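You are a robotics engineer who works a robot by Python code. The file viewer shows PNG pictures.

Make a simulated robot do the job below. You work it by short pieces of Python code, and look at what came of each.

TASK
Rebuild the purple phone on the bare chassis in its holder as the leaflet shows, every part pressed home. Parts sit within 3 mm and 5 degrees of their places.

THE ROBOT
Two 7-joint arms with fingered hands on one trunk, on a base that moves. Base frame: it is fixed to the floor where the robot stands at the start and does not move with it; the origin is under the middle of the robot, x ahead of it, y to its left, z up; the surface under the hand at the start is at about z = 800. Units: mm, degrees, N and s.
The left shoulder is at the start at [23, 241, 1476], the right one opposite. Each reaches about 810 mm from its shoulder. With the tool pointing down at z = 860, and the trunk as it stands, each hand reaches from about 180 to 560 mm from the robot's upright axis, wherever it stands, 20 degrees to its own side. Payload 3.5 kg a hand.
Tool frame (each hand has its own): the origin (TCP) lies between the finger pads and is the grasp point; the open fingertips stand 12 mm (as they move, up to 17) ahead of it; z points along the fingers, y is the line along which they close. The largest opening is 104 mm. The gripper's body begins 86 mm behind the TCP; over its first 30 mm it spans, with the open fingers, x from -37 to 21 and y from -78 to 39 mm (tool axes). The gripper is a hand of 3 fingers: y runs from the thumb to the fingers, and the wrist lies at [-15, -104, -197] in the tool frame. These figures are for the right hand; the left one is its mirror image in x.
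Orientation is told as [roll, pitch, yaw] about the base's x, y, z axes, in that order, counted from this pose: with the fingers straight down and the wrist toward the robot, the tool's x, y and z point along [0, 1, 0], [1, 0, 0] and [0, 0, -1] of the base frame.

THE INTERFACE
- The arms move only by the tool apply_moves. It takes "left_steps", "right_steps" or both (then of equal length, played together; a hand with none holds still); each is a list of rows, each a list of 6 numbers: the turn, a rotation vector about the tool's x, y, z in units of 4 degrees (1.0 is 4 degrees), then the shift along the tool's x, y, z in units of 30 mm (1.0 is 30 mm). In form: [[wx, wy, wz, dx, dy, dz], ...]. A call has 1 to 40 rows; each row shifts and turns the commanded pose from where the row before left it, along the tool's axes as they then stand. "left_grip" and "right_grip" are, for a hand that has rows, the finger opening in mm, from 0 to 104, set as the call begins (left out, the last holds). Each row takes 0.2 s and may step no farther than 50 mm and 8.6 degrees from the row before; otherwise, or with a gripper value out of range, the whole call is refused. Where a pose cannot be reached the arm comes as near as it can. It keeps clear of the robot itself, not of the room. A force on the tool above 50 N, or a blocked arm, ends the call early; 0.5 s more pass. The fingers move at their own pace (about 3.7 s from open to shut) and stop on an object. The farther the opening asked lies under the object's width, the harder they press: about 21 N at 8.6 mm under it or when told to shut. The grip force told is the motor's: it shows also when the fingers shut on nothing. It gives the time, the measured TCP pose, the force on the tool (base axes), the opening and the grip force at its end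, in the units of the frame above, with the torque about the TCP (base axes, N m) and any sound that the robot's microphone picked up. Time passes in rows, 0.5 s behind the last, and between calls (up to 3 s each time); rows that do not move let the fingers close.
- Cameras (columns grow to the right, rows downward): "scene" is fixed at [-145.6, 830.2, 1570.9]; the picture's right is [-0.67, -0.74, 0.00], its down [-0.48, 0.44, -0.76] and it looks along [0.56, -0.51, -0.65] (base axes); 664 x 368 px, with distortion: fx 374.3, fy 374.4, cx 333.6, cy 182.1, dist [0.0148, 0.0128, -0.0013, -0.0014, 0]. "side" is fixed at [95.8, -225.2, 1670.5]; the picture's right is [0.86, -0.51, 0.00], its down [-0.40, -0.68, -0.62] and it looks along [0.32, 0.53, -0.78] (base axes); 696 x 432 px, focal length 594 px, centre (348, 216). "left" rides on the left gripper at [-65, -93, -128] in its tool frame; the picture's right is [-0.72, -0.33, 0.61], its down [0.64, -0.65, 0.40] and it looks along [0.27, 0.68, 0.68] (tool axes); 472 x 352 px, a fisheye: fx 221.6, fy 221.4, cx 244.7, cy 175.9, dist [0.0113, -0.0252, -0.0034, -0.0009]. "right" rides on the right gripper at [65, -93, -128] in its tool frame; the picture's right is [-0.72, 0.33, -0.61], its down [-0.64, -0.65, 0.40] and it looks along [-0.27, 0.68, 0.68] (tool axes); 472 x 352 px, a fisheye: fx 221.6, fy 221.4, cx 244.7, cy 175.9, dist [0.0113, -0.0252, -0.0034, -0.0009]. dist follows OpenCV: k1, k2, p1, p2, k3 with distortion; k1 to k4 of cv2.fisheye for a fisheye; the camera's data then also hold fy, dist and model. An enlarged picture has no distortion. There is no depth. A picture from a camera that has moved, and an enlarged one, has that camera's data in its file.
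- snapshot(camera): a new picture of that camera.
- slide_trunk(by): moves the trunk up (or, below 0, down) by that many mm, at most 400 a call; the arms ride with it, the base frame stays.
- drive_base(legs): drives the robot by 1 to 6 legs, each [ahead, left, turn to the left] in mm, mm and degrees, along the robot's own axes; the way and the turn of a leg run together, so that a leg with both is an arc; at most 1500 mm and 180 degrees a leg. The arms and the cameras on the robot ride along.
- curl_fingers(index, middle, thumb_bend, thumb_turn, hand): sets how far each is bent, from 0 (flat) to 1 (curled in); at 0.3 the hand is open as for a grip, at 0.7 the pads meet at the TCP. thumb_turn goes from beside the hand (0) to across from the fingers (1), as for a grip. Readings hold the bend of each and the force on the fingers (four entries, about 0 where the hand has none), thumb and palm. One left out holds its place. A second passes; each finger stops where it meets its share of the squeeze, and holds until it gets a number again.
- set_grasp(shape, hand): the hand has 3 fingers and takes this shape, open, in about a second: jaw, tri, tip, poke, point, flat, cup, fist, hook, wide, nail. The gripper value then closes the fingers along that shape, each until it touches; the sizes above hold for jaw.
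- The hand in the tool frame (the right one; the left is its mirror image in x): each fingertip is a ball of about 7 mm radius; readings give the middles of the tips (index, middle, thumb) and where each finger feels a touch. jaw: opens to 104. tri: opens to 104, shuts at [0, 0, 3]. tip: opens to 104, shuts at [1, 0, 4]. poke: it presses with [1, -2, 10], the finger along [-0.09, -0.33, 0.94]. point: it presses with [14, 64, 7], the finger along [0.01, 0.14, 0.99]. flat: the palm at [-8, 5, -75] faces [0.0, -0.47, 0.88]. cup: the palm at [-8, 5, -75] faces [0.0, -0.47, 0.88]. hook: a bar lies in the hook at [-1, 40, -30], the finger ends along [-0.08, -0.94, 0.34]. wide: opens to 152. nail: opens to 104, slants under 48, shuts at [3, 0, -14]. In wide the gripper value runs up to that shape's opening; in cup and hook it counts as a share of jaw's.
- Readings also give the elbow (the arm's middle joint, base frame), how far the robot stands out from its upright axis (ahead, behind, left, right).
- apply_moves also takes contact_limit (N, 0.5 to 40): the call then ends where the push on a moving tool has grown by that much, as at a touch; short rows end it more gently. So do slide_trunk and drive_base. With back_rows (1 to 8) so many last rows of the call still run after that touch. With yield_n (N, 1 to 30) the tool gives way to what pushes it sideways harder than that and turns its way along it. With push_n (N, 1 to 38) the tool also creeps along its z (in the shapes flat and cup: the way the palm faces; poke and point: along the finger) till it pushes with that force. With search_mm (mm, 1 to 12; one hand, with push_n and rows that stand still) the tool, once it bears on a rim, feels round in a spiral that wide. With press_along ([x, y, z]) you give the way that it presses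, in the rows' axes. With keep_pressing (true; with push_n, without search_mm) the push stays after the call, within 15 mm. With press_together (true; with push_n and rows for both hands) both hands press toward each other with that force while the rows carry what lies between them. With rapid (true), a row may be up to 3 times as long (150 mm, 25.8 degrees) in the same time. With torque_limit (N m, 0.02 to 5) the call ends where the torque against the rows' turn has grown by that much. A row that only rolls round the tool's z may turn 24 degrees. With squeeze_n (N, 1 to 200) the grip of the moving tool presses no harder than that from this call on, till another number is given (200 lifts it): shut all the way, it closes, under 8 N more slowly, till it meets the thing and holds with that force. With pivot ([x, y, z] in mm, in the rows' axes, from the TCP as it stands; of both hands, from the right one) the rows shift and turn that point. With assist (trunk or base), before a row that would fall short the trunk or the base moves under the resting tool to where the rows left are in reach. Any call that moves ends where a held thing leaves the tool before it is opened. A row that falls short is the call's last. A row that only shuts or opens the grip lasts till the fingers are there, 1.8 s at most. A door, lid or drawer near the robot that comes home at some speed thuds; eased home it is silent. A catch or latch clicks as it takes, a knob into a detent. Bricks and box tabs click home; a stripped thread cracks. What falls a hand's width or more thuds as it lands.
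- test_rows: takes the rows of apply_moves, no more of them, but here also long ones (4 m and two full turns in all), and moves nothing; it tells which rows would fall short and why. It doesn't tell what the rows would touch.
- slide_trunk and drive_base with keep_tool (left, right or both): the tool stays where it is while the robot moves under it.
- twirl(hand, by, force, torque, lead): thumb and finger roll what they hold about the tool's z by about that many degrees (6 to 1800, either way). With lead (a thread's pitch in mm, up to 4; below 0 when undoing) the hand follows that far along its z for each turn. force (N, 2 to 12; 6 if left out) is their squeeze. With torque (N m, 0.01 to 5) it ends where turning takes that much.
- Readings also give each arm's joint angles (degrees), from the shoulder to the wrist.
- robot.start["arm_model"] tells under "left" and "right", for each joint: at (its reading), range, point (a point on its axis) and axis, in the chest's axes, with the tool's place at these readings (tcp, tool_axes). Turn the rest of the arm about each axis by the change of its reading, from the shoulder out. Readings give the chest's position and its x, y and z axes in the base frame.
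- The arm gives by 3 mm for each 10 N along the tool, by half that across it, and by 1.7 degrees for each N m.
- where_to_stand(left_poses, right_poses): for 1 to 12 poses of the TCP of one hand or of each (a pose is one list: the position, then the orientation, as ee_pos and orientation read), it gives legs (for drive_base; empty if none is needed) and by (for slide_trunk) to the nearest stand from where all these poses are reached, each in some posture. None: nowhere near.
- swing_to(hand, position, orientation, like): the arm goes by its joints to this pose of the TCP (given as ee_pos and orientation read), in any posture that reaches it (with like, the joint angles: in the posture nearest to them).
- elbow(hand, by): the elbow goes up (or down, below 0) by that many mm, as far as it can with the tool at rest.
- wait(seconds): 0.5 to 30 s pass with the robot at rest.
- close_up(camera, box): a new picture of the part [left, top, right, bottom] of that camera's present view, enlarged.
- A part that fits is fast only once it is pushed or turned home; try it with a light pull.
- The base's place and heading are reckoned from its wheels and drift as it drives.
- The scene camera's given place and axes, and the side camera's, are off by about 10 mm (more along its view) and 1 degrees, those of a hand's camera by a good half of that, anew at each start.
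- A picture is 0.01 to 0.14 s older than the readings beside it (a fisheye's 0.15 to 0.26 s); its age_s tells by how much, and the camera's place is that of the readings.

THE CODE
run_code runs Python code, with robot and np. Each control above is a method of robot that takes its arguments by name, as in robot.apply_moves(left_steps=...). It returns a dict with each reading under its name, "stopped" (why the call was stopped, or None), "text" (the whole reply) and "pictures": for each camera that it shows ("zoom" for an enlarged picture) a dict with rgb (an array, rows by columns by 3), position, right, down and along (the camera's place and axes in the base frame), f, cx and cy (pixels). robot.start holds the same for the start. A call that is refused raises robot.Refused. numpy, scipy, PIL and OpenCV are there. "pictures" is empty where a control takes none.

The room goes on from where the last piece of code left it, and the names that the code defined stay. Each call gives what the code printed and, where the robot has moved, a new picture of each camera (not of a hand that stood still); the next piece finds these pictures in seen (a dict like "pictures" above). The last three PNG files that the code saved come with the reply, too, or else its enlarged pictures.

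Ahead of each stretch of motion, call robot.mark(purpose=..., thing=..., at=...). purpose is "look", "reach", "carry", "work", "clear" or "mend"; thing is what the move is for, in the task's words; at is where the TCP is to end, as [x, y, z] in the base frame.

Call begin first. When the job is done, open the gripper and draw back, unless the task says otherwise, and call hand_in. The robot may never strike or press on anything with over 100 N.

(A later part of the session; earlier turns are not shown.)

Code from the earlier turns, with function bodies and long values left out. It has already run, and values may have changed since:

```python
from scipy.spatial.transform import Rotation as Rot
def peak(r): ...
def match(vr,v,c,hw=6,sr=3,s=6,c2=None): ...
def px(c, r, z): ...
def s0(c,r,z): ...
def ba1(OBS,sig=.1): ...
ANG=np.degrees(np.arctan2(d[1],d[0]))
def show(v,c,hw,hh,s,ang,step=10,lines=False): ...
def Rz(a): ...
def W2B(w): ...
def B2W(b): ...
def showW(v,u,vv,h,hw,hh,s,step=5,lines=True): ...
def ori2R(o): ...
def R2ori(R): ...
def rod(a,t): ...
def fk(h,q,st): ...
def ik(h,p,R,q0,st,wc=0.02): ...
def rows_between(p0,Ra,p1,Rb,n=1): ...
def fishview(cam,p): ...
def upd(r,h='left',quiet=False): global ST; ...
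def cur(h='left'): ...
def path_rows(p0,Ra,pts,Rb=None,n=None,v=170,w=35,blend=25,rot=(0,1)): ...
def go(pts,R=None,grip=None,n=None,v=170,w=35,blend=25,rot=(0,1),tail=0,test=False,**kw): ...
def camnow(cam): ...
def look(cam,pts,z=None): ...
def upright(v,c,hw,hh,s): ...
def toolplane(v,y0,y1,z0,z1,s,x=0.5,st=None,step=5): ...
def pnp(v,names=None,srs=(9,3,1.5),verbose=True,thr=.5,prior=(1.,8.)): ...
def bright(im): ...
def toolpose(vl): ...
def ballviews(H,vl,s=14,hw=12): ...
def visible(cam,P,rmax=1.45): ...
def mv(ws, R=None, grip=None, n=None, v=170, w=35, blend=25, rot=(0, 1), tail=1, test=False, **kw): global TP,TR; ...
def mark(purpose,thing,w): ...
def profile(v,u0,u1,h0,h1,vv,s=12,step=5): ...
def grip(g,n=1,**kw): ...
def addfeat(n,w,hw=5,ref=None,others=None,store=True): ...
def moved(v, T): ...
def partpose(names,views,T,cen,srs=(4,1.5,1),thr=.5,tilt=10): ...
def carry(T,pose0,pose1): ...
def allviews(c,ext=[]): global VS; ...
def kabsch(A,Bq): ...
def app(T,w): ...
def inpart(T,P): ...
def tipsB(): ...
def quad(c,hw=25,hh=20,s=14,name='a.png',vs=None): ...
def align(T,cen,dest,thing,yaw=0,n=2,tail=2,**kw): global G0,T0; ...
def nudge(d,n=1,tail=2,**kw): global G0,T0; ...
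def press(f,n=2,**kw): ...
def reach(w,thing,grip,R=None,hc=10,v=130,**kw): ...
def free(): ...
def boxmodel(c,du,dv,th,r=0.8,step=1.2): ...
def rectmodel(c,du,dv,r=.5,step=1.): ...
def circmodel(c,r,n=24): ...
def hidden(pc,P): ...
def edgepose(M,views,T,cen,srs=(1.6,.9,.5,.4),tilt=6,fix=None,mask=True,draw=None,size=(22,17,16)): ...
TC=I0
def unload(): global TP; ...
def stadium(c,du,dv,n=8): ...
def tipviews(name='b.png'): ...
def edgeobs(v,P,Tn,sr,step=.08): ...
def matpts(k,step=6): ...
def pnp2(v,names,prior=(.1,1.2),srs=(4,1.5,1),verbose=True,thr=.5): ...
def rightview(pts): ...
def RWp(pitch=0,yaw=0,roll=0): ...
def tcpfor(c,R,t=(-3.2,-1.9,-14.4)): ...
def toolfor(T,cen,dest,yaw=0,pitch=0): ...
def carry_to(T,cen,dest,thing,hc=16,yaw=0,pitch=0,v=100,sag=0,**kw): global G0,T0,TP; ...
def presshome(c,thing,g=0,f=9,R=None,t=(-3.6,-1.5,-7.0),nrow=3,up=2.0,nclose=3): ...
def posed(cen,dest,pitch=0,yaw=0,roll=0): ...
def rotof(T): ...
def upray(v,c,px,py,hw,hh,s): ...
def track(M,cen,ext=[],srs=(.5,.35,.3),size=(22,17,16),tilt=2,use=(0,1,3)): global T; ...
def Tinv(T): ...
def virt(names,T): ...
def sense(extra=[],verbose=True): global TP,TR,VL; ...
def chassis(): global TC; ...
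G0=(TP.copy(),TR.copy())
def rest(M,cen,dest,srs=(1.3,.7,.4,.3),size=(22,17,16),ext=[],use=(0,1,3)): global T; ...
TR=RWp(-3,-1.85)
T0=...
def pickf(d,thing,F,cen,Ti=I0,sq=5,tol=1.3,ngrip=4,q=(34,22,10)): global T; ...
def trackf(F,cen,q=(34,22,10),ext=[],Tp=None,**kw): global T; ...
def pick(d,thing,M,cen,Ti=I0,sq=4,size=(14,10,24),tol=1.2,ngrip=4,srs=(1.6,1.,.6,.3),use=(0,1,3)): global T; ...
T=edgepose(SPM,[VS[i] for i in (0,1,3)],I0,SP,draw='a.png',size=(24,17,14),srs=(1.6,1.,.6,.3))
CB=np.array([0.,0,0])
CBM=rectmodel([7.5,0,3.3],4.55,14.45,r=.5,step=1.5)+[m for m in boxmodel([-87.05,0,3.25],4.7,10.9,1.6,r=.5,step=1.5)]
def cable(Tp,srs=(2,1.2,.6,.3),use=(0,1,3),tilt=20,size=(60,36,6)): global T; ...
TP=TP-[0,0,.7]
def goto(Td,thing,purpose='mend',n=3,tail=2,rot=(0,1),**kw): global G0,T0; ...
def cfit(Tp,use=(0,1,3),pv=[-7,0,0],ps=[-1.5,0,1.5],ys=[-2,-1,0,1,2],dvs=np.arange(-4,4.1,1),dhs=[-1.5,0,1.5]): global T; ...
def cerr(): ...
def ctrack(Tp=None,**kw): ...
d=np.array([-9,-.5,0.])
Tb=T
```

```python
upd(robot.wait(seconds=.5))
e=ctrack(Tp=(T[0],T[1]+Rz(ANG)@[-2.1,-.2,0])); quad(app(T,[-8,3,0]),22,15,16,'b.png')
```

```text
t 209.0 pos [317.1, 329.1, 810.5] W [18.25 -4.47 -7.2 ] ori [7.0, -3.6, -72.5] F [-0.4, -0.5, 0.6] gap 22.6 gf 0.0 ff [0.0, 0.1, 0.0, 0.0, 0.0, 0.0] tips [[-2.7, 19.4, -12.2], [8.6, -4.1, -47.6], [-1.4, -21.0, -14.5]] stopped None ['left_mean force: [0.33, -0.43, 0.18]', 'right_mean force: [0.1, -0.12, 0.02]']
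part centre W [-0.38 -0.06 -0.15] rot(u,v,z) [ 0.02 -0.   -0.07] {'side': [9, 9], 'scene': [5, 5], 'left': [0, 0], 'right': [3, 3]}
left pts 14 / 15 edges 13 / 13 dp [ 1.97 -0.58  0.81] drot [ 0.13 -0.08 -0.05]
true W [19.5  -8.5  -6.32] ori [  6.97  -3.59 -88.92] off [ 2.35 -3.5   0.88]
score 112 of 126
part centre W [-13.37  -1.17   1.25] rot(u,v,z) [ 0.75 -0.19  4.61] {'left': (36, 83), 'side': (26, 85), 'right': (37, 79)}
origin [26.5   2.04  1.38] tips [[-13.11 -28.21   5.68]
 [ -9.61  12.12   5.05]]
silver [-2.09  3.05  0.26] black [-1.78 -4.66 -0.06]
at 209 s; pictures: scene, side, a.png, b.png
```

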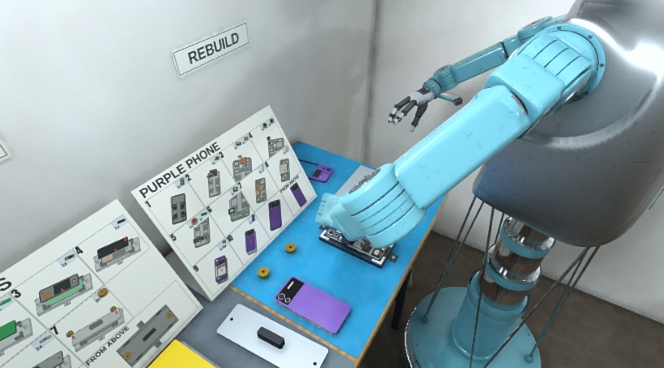

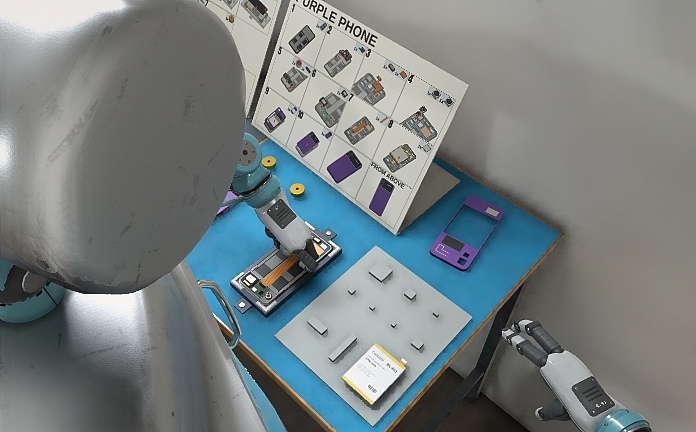

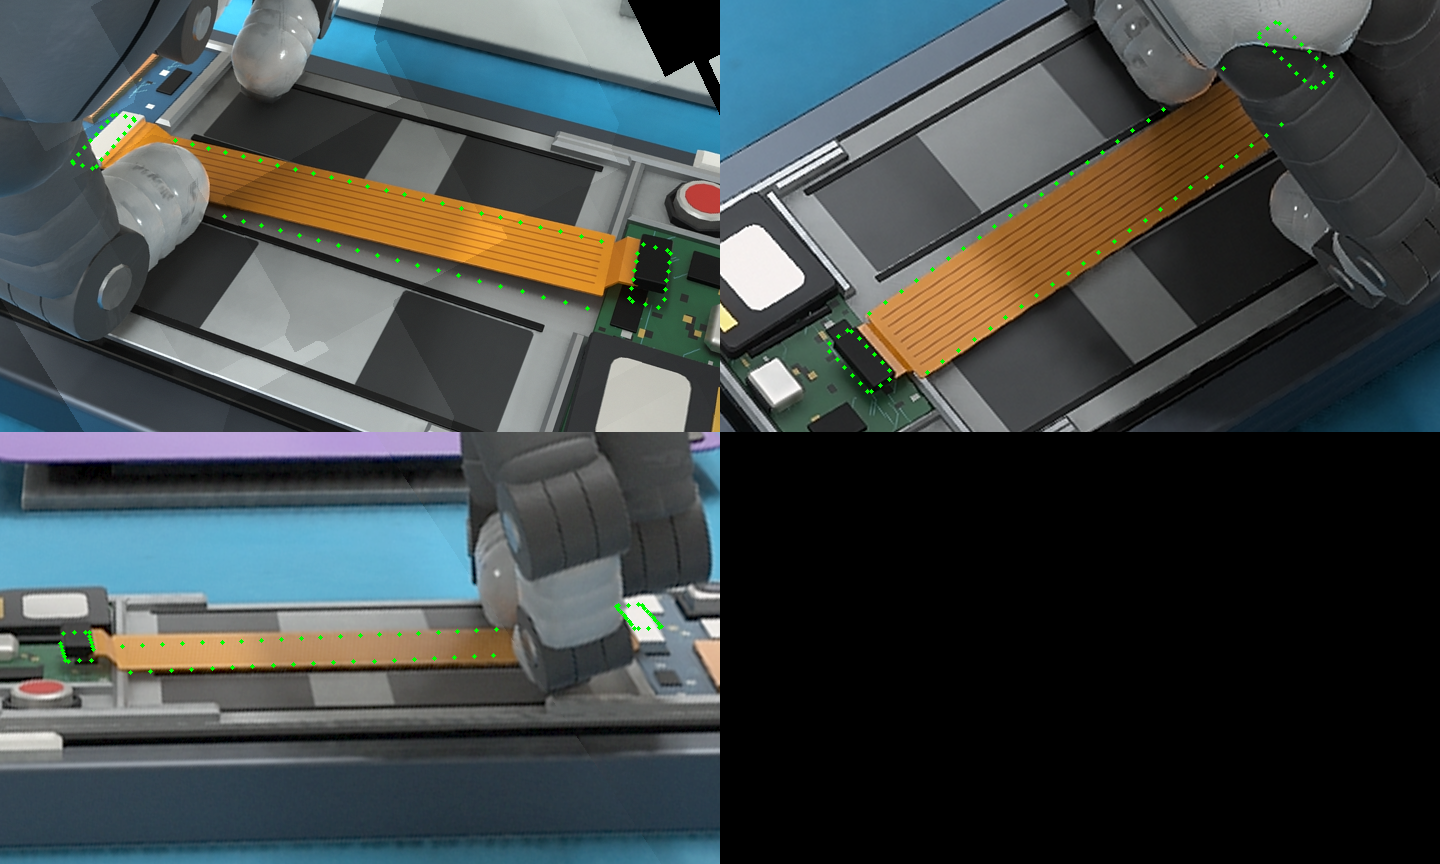

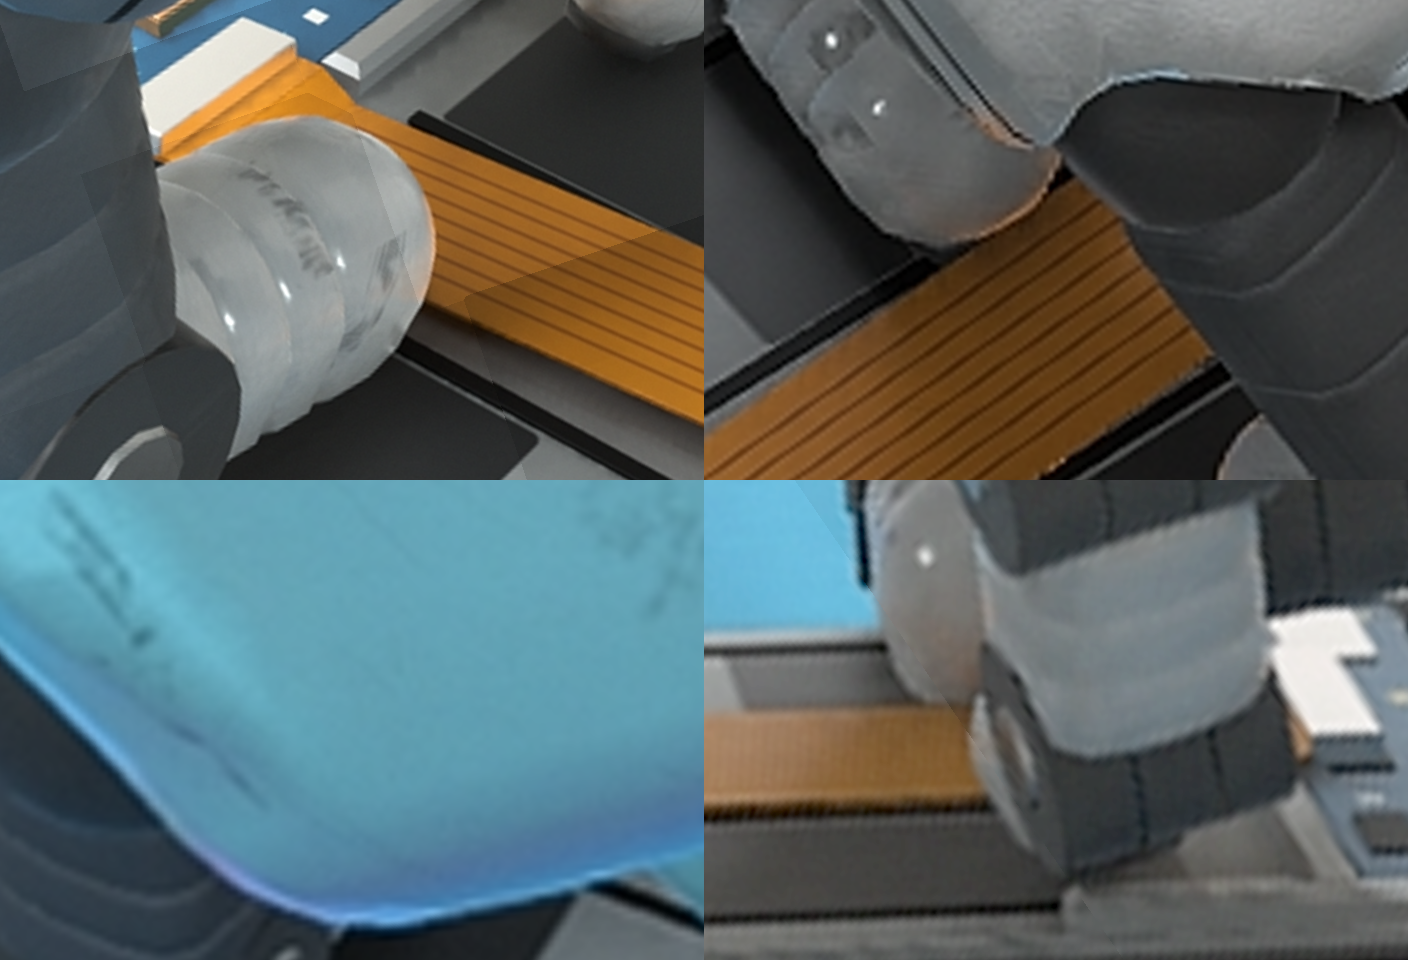

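```python
cfit(posed(CB,[26.3,.5,1.3],roll=9,pitch=1,yaw=4)); cerr(); quad(app(T,[-82,0,0]),20,14,17,'b.png')
```

```text
score 122 of 126
part centre W [-13.23  -2.82   1.82] rot(u,v,z) [5.83 1.29 3.73] {'left': (78, 84), 'side': (54, 87), 'right': (65, 79)}
origin [26.68 -0.22  0.91] tips [[-12.84 -25.52   8.09]
 [ -9.96  14.65   3.96]]
silver [-1.9   0.68 -0.41] black [-1.68 -5.58  1.73]
at 209 s; pictures: a.png, b.png
```

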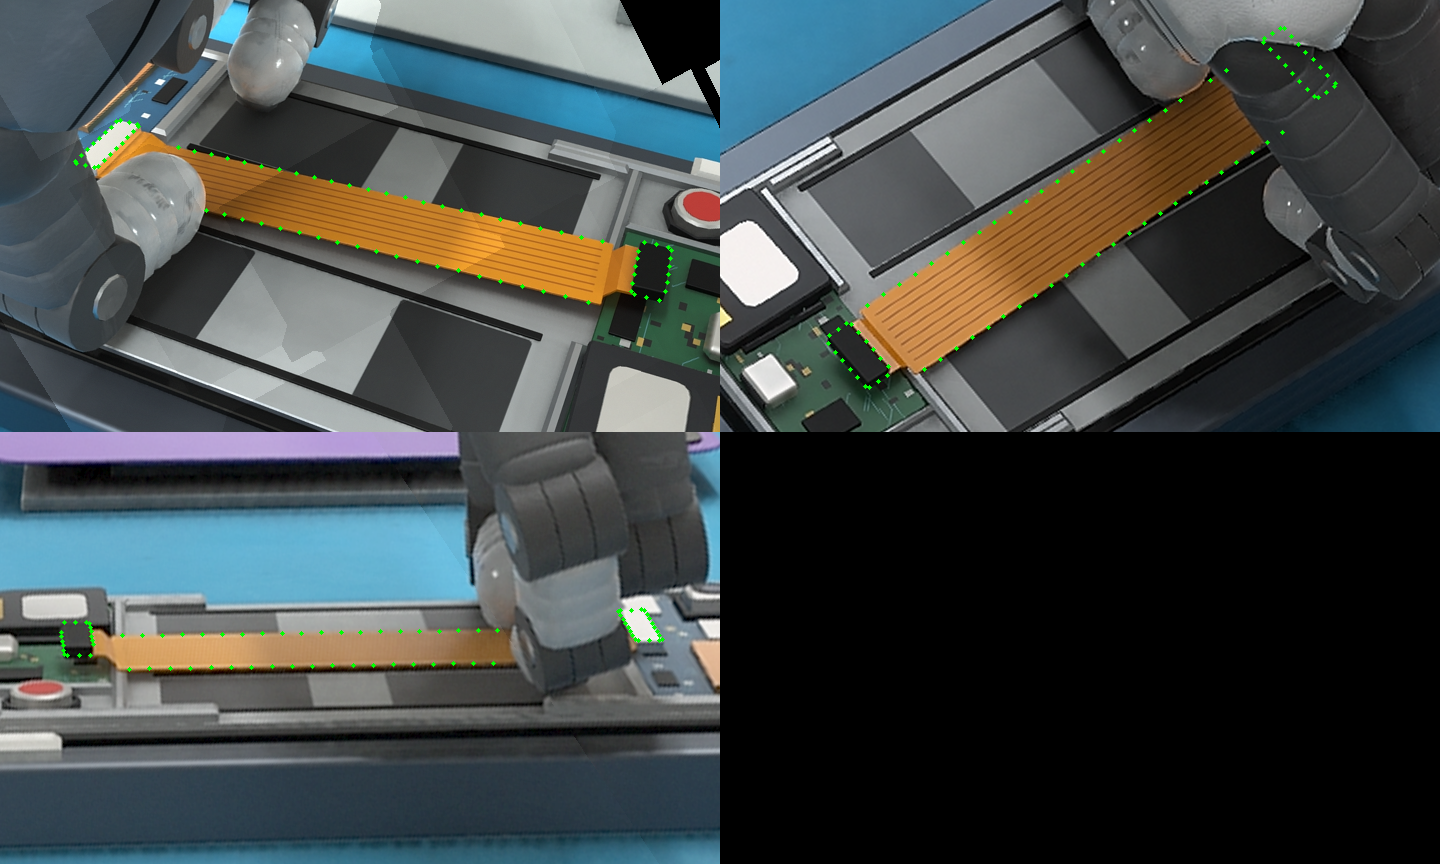

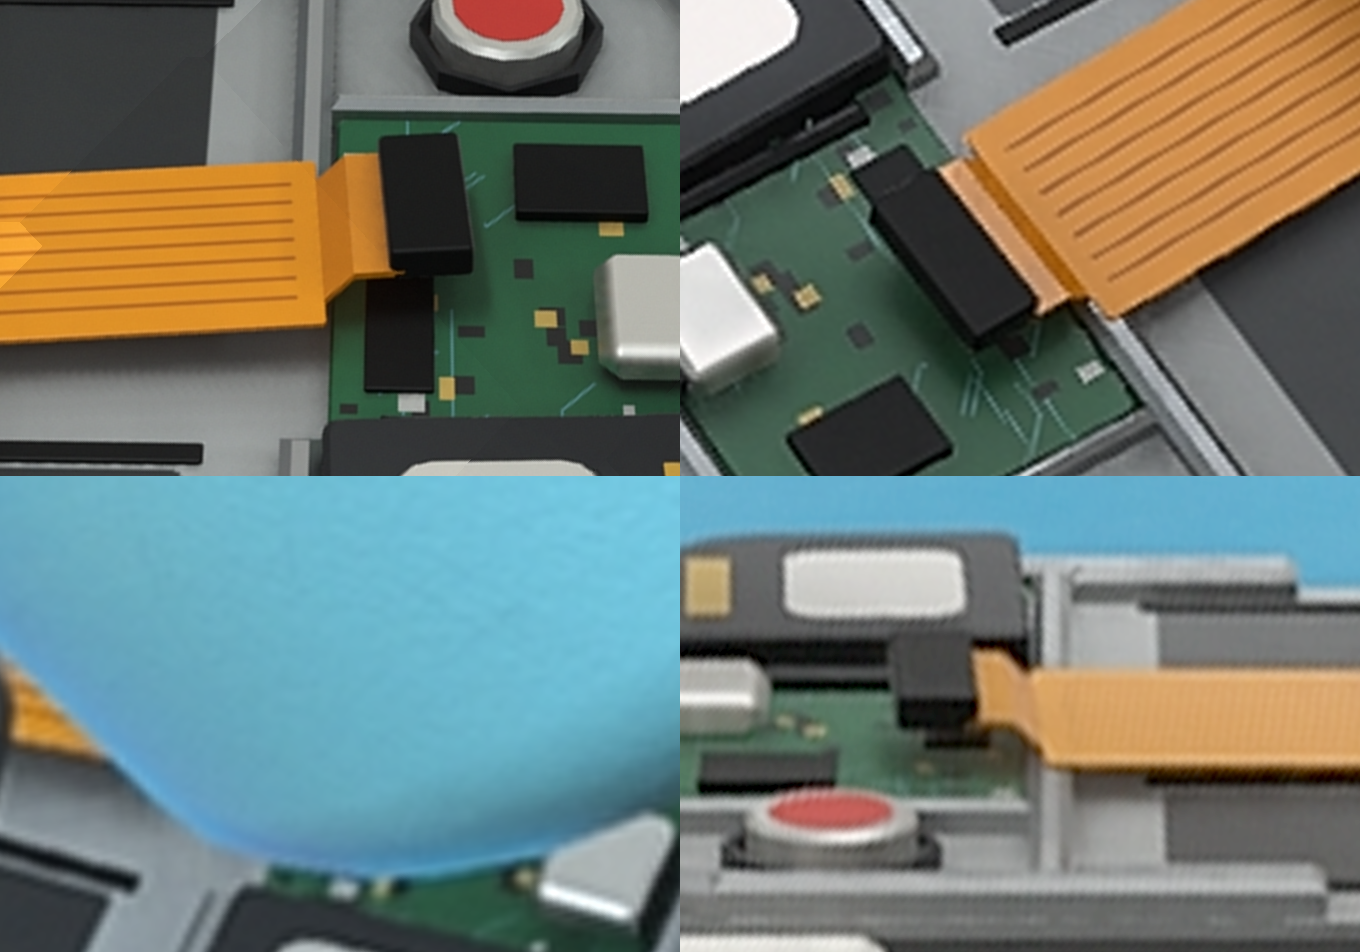

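```python
TCB=T
RC=RWp(-3,-86)
w=tcpfor(app(TCB,[-44,0,0])+[0,0,4.5],RC,(-3,-1.6,-6.6)); a=B2W(TP)
mark('mend','flex cable',w)
mv([a+[0,2,1],a+[0,2.5,6]],n=2,blend=1,tail=0)
mv([w],RC,n=4,grip=0,squeeze_n=3,tail=2)
e=ctrack(Tp=TCB); print(inpart(T,TP+TR@[-3,-1.6,-6.6]))
```

```text
t 209.9 pos [317.0, 330.2, 817.2] W [18.47 -3.39 -0.5 ] ori [7.1, -3.6, -72.4] F [0.2, -0.1, 0.1] gap 22.6 gf 0.1 ff [0.0, 0.0, 0.0, 0.0, 0.0, 0.1] tips [[-2.7, 19.4, -12.2], [8.6, -4.1, -47.6], [-1.4, -21.0, -14.5]] stopped None ["left joints allow a turn about the tool's z of: [210.0, -220.0]"]
t 211.6 pos [284.1, 323.2, 819.8] W [-15.06  -0.69   2.1 ] ori [-0.1, -3.0, -69.7] F [-0.2, 0.3, -0.5] gap 0.0 gf 2.7 ff [0.0, 0.1, 0.0, 0.0, 0.0, 0.0] tips [[-4.0, 5.4, -12.7], [8.6, -4.1, -47.6], [-1.2, -8.3, -15.1]] stopped None ['left_mean force: [-0.23, -0.25, 0.09]', 'right_mean force: [-0.15, -0.41, 0.17]', "left joints allow a turn about the tool's z of: [200.0, -20.0]"]
part centre W [-0.4  -0.08 -0.05] rot(u,v,z) [ 0.02 -0.   -0.07] {'side': [8, 8], 'scene': [6, 6], 'left': [0, 0], 'right': [7, 7]}
left pts 14 / 15 edges 17 / 17 dp [2.74 0.76 0.34] drot [ 0.11 -0.1  -0.02]
true W [-13.61  -4.5    1.1 ] ori [ -0.27  -2.95 -86.13] off [ 2.48 -3.24 -1.  ]
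score 85 of 126
part centre W [-13.23  -2.75   1.04] rot(u,v,z) [0.98 1.3  3.81] {'left': (23, 74), 'side': (49, 78), 'right': (75, 88)}
origin [26.67 -0.09  0.14] tips [[-44.72  -6.24  13.04]
 [-41.96   7.6   14.54]]
silver [-1.9   0.83 -1.28] black [-1.67 -5.57  0.87]
[-43.61   0.33   6.49]
at 212 s; pictures: scene, left, side, a.png
```

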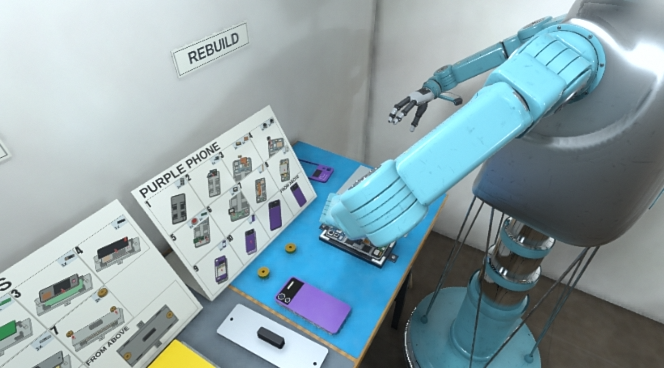

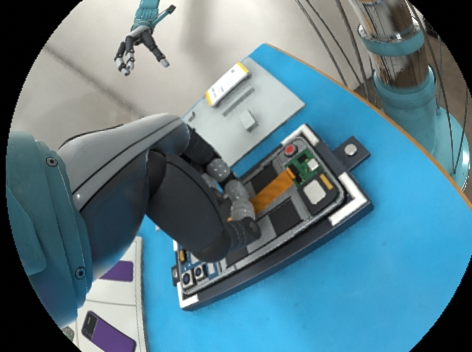

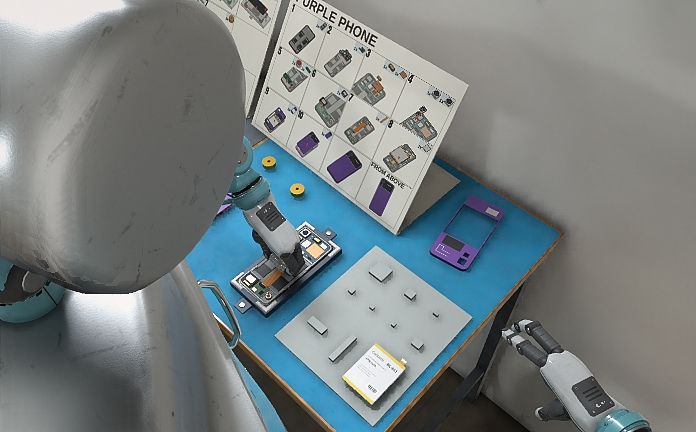

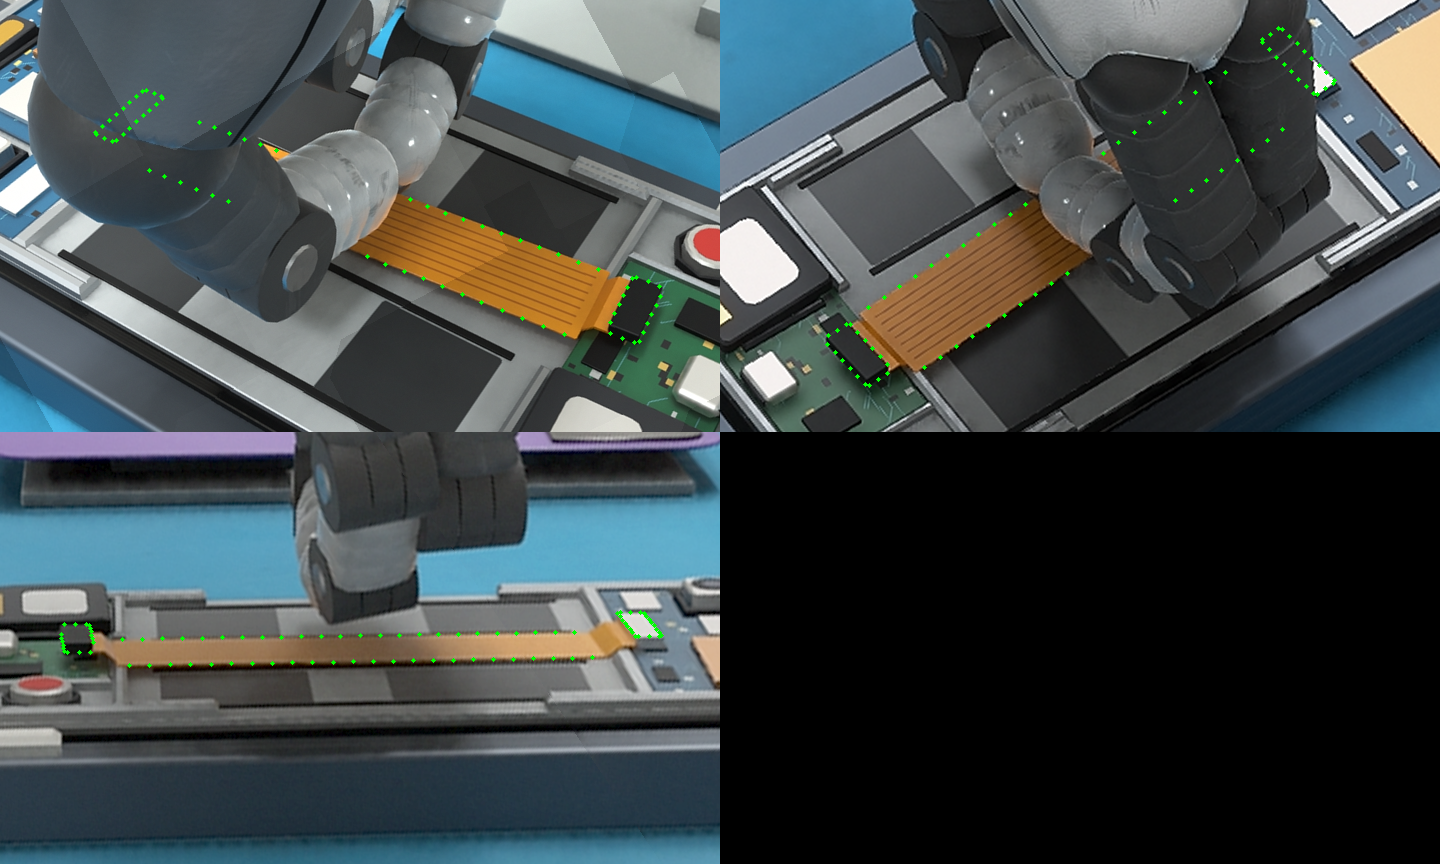

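```python
TCB=T
mark('mend','flex cable',B2W(TP)+[0,0,-8])
mv([B2W(TP)+[0,0,-6.3]],n=2,tail=1)
press(3,3)
e=ctrack(Tp=TCB)
```

```text
t 212.3 pos [283.8, 322.6, 813.8] W [-15.52  -1.17  -3.9 ] ori [-0.1, -3.0, -69.7] F [0.9, -0.1, -0.3] gap 0.0 gf 3.3 ff [0.0, 0.1, 0.0, 0.0, 0.1, 0.1] tips [[-4.3, 4.3, -12.8], [9.3, -3.9, -53.3], [-1.2, -8.3, -15.1]] stopped None ["left joints allow a turn about the tool's z of: [210.0, -20.0]"]
t 213.4 pos [284.4, 321.4, 810.0] W [-15.28  -2.5   -7.7 ] ori [-0.1, -3.0, -69.7] F [0.1, -0.1, 3.2] gap 0.0 gf 3.0 ff [0.0, 0.0, 0.1, 0.0, 0.1, 0.1] tips [[-4.3, 4.3, -12.8], [9.3, -3.9, -53.3], [-1.9, -8.3, -15.5]] stopped None ['left_mean force: [0.09, 0.08, 0.91]', 'right_mean force: [-0.43, -0.21, 0.0]', "left joints allow a turn about the tool's z of: [210.0, -20.0]"]
part centre W [-0.44 -0.45 -0.07] rot(u,v,z) [ 0.02 -0.   -0.07] {'side': [7, 7], 'scene': [5, 5], 'left': [0, 0], 'right': [4, 4]}
left pts 14 / 15 edges 19 / 19 dp [2.8  1.36 0.12] drot [ 0.17 -0.05 -0.  ]
true W [-12.98  -5.32  -7.32] ori [ -0.23  -2.93 -86.12] off [ 3.02 -2.05  0.38]
score 83 of 126
part centre W [-13.41  -3.46   1.01] rot(u,v,z) [-0.16  1.14  3.55] {'left': (28, 74), 'side': (47, 77), 'right': (73, 78)}
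origin [26.5  -0.99  0.21] tips [[-44.    -5.56   4.6 ]
 [-41.71   7.16   6.72]]
silver [-2.02  0.27 -1.18] black [-1.82 -5.69  0.71]
at 213 s; pictures: scene, left, side, a.png
```

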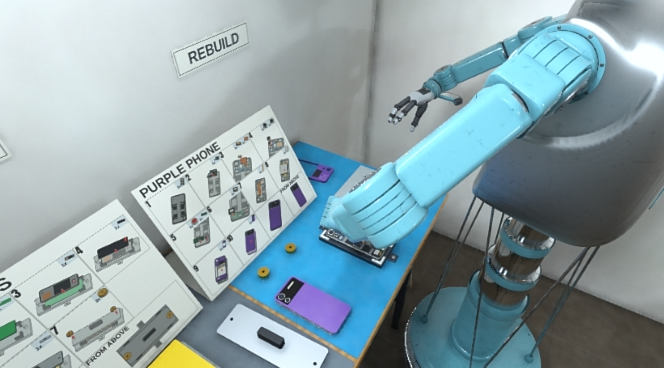

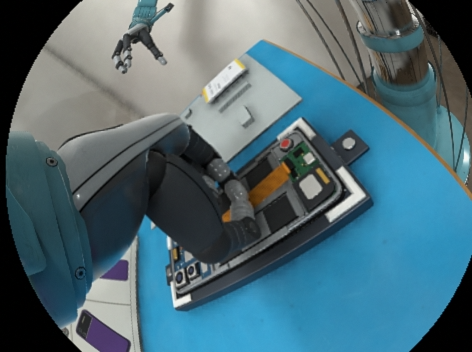

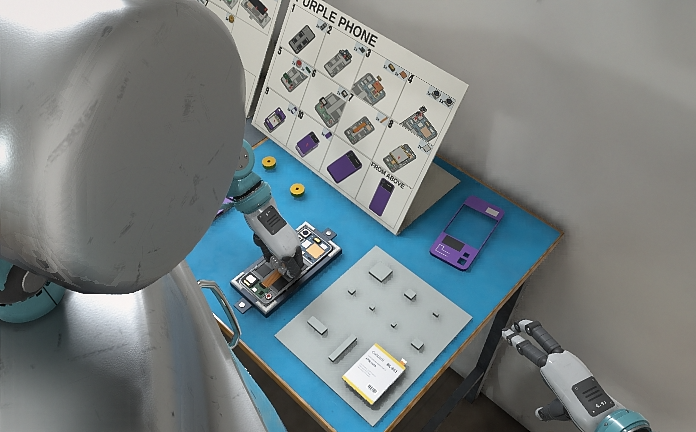

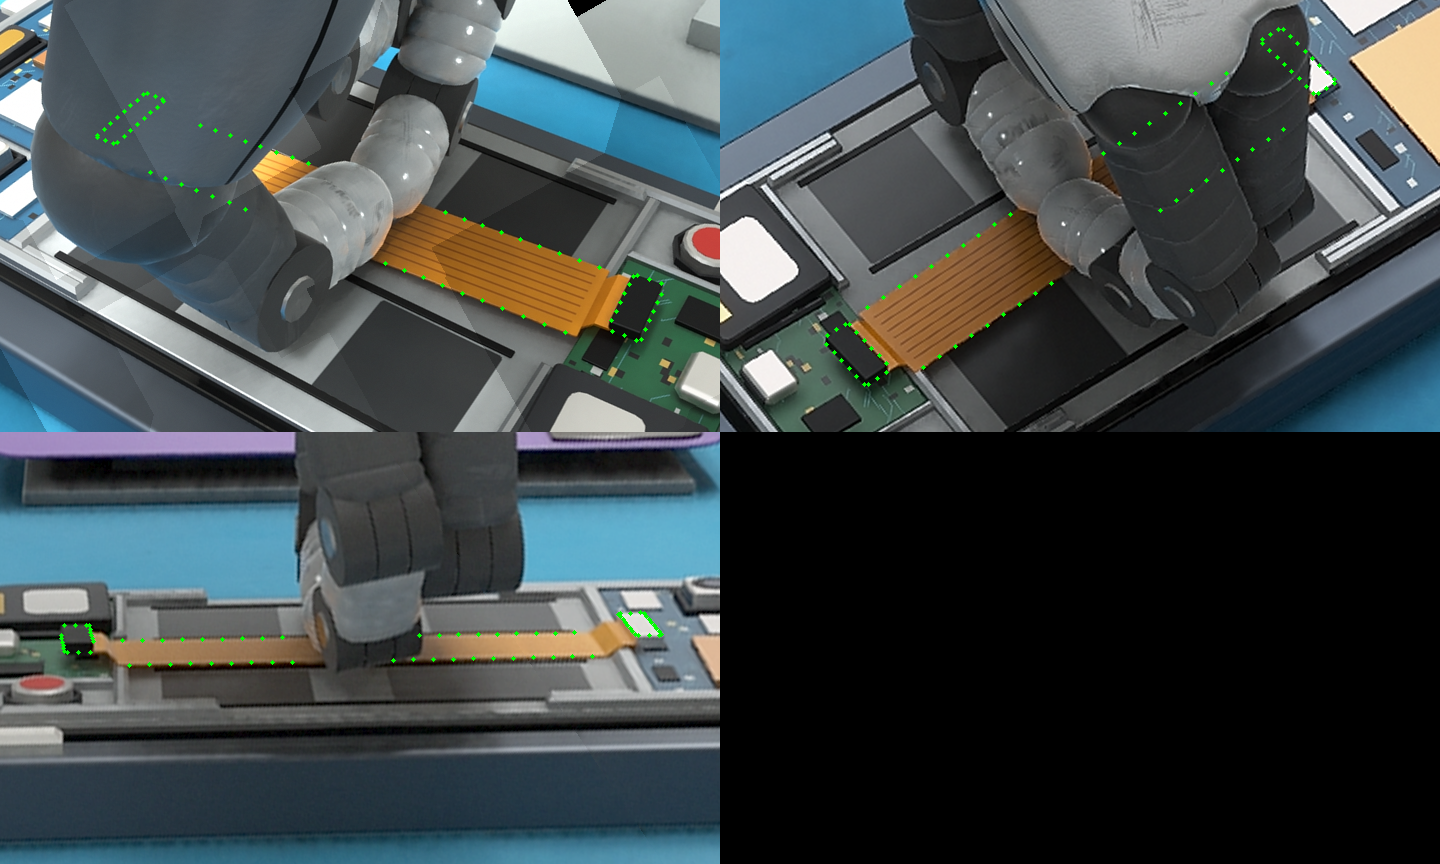

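```python
g=B2W(TP)+[2.5,3.6,0]; mark('mend','flex cable',g)
mv([g],Rz(-3.6)@TR,n=3,tail=2,push_n=2.5)
e=ctrack(Tp=posed(CB,[29,0,.3],pitch=.3,yaw=1))
```

```text
t 214.9 pos [285.5, 326.0, 810.5] W [-12.91   1.6   -7.2 ] ori [-0.4, -3.0, -73.1] F [0.4, 0.0, 1.3] gap 0.0 gf 3.1 ff [0.0, 0.0, 0.0, 0.0, 0.0, 0.1] tips [[-3.4, 3.3, -13.3], [9.3, -3.9, -53.3], [-2.9, -8.0, -15.9]] stopped None ['left_mean force: [-0.12, -0.75, 2.51]', 'right_mean force: [0.24, -0.13, 0.04]', "left joints allow a turn about the tool's z of: [200.0, -90.0]"]
part centre W [ 0.38  0.47 -0.19] rot(u,v,z) [ 0.02 -0.   -0.07] {'side': [10, 10], 'scene': [4, 4], 'left': [0, 0], 'right': [4, 4]}
left pts 14 / 15 edges 20 / 20 dp [ 3.25 -0.79  0.02] drot [ 0.02  0.05 -0.08]
true W [-11.53  -3.12  -6.96] ori [ -0.5   -3.11 -89.52] off [ 2.67 -4.13  0.24]
score 73 of 126
part centre W [-10.46   1.11  -1.04] rot(u,v,z) [0.29 0.25 1.51] {'left': (21, 74), 'side': (43, 76), 'right': (41, 81)}
origin [29.53  2.16 -1.21] tips [[-44.55  -6.67   7.58]
 [-43.83   4.75   9.5 ]]
silver [ 0.19  2.24 -2.35] black [ 0.23 -0.37 -1.93]
at 215 s; pictures: scene, left, side, a.png
```

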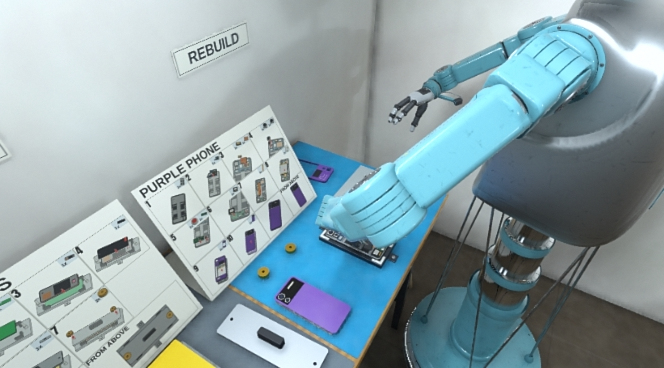

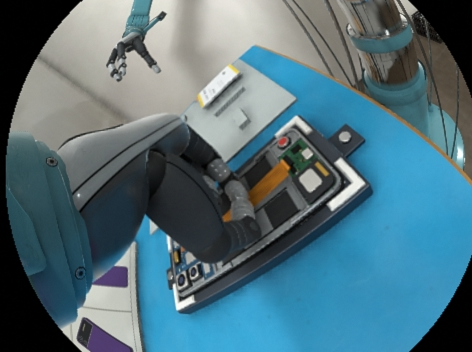

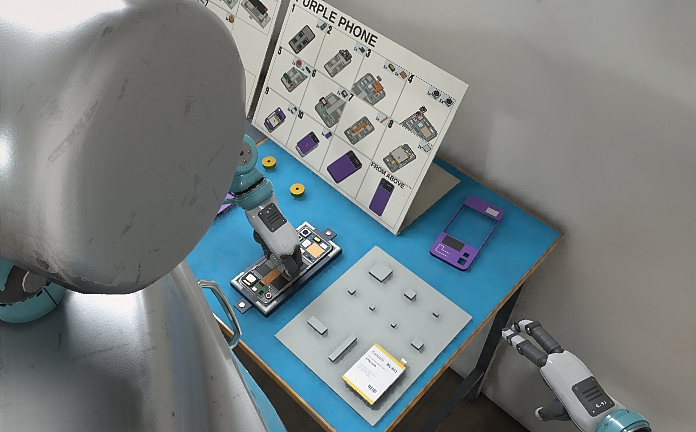

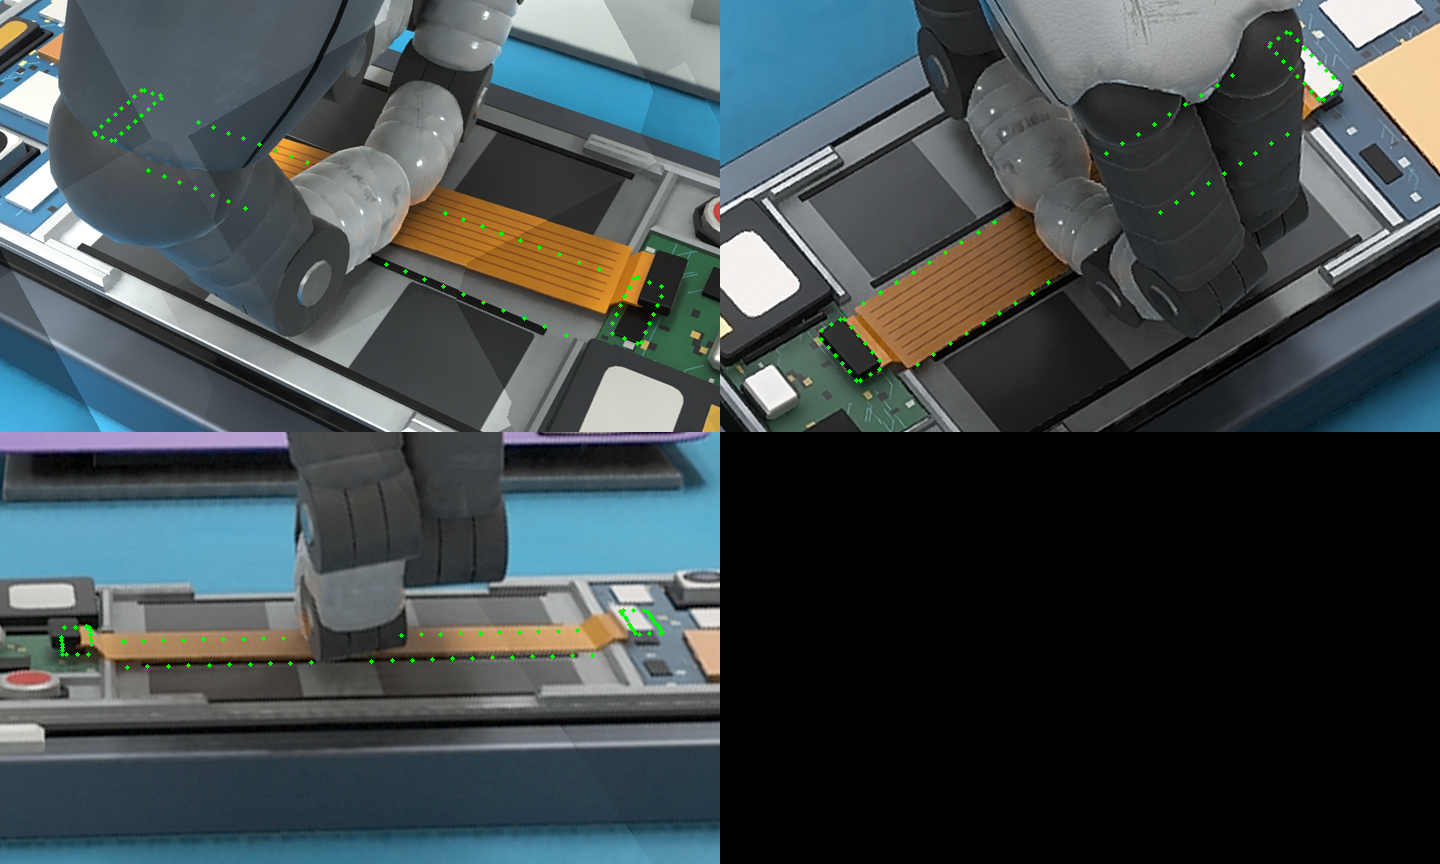

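```python
cfit(posed(CB,[27.5,.8,.3],pitch=1.1,yaw=2.7),dhs=[0],dvs=[-1,0,1]); cerr()
```

```text
score 75 of 126
part centre W [-12.33   0.65   0.33] rot(u,v,z) [0.55 0.33 0.17] {'left': (11, 75), 'side': (24, 78), 'right': (65, 79)}
origin [27.67  0.77  0.1 ] tips [[-42.52  -6.3    6.25]
 [-42.07   5.14   8.12]]
silver [-1.66  0.67 -1.05] black [-1.66  0.27 -0.5 ]
at 215 s; pictures: a.png
```

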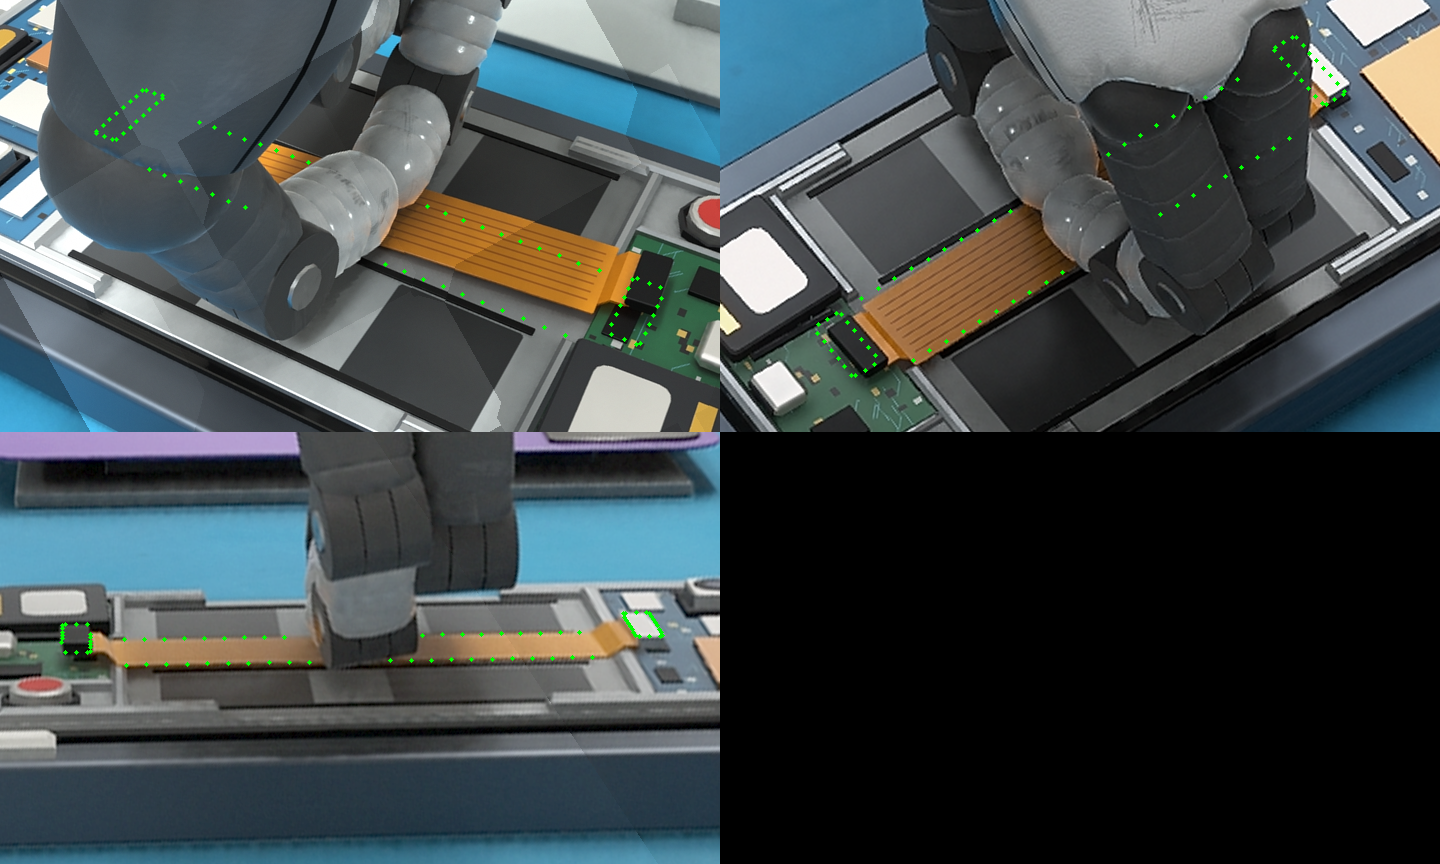

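```python
def cfit(Tp,use=(0,1,3),ps=[-.7,0,.7],ys=np.arange(-3,3.1,.5)):
    global T
    X=W2B(np.array([[x,y,0] for x in np.linspace(-79,-58,10) for y in(-7,0,7)])); c=W2B(app(Tp,CB)); C=[]
    for p in ps:
        for y in ys:
            dR=Rz(ANG+y)@Rot.from_euler('y',p,degrees=True).as_matrix()@Rz(-ANG); C.append((dR@Tp[0],dR@(Tp[1]-c)+c))
    P=np.array([X@R.T+t for R,t in C]); sc=0
    for i in use:
        im=VS[i].sample(P).astype(float); sc=sc+((im[...,0]-im[...,2])/(im.sum(-1)+20)>.1).sum(1)
    print('score',sc.max(),'of',len(use)*len(X))
    T=edgepose(CBM,[VS[i] for i in use],C[int(sc.argmax())],[-40,0,0],srs=(1.5,1,.6,.3),tilt=20,draw='a.png',size=(60,36,6)); print('origin',app(T,CB),'tips',inpart(T,tipsB())[::2])
cfit(posed(CB,[27.5,.3,.2],pitch=1.1,yaw=3)); cerr()
```

```text
score 80 of 90
part centre W [-12.4    0.85   0.32] rot(u,v,z) [0.46 0.53 1.02] {'left': (11, 75), 'side': (21, 78), 'right': (73, 79)}
origin [27.59  1.56 -0.05] tips [[-42.57  -6.47   6.24]
 [-41.96   4.96   8.13]]
silver [-1.74  1.57 -1.22] black [-1.72 -0.23 -0.35]
at 215 s; pictures: a.png
```

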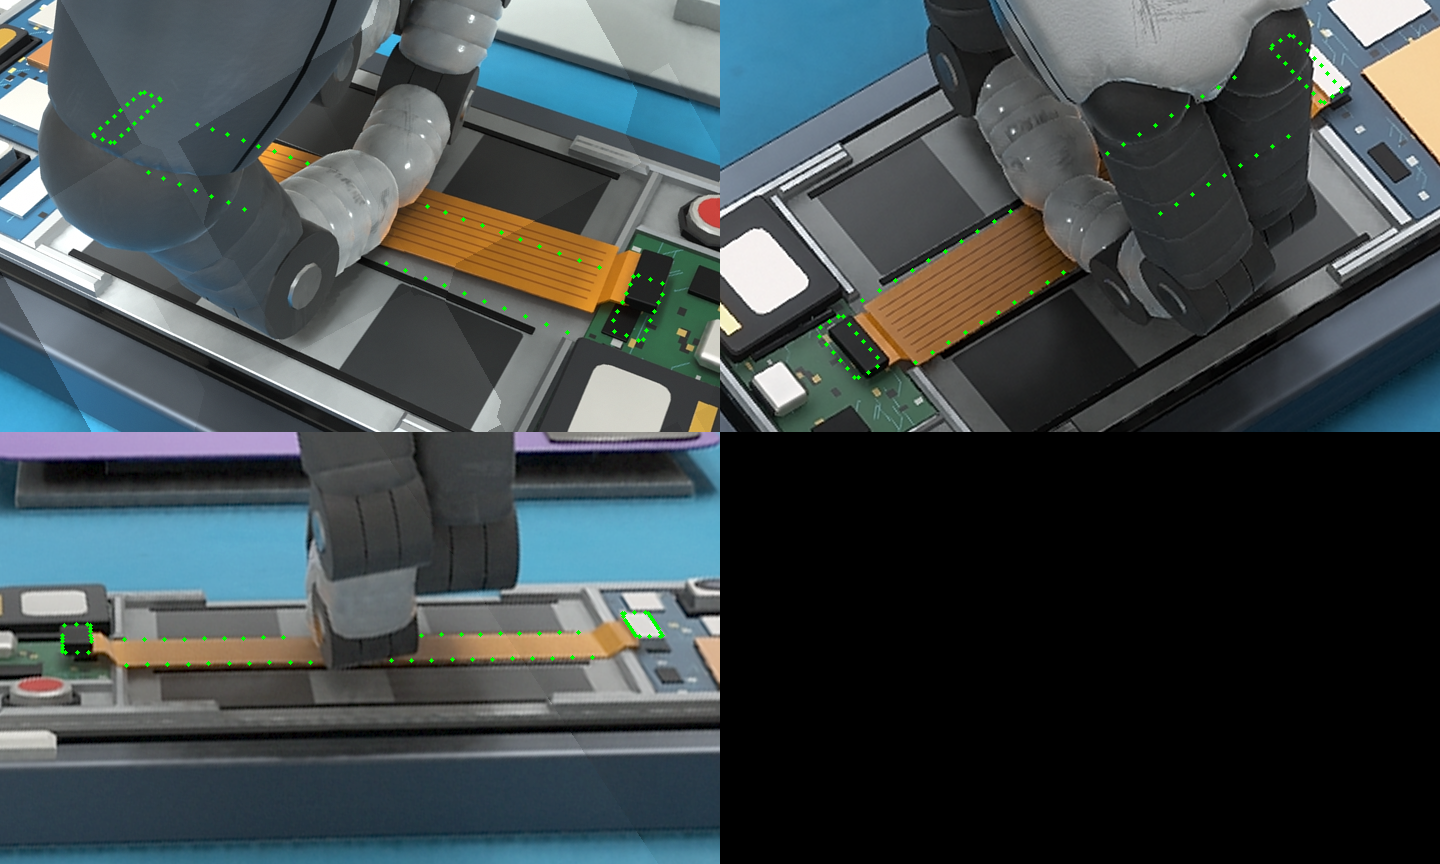

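```python
upd(robot.wait(seconds=.5))
e=ctrack(Tp=posed(CB,[28.8,.5,.2],pitch=0,yaw=.8)); quad(app(T,[-82,0,0]),20,14,17,'b.png')
```

```text
t 215.4 pos [285.7, 326.0, 810.6] W [-12.72   1.54  -7.1 ] ori [-0.4, -3.0, -73.1] F [0.0, 0.0, 0.9] gap 0.0 gf 2.9 ff [0.0, 0.0, 0.0, 0.0, 0.0, 0.0] tips [[-3.4, 3.3, -13.3], [9.3, -3.9, -53.3], [-2.9, -8.0, -15.9]] stopped None ['left_mean force: [-0.49, 0.26, 0.13]', 'right_mean force: [0.33, 0.03, 0.16]']
part centre W [ 0.5   0.45 -0.19] rot(u,v,z) [ 0.02 -0.   -0.07] {'side': [10, 10], 'scene': [4, 4], 'left': [0, 0], 'right': [6, 6]}
left pts 13 / 15 edges 20 / 20 dp [2.84 0.48 0.11] drot [ 0.09  0.02 -0.09]
true W [-11.31  -1.7   -6.88] ori [ -0.41  -3.06 -89.54] off [ 2.28 -2.71  0.23]
score 90 of 90
part centre W [-10.95   0.17   1.13] rot(u,v,z) [-0.03 -1.12  1.24] {'left': (39, 76), 'side': (49, 78), 'right': (65, 79)}
origin [29.03  1.03  1.91] tips [[-43.63  -4.4    5.55]
 [-42.92   7.01   7.53]]
silver [-0.42  1.08  0.94] black [-0.38 -1.07 -0.9 ]
at 215 s; pictures: scene, side, a.png, b.png
```

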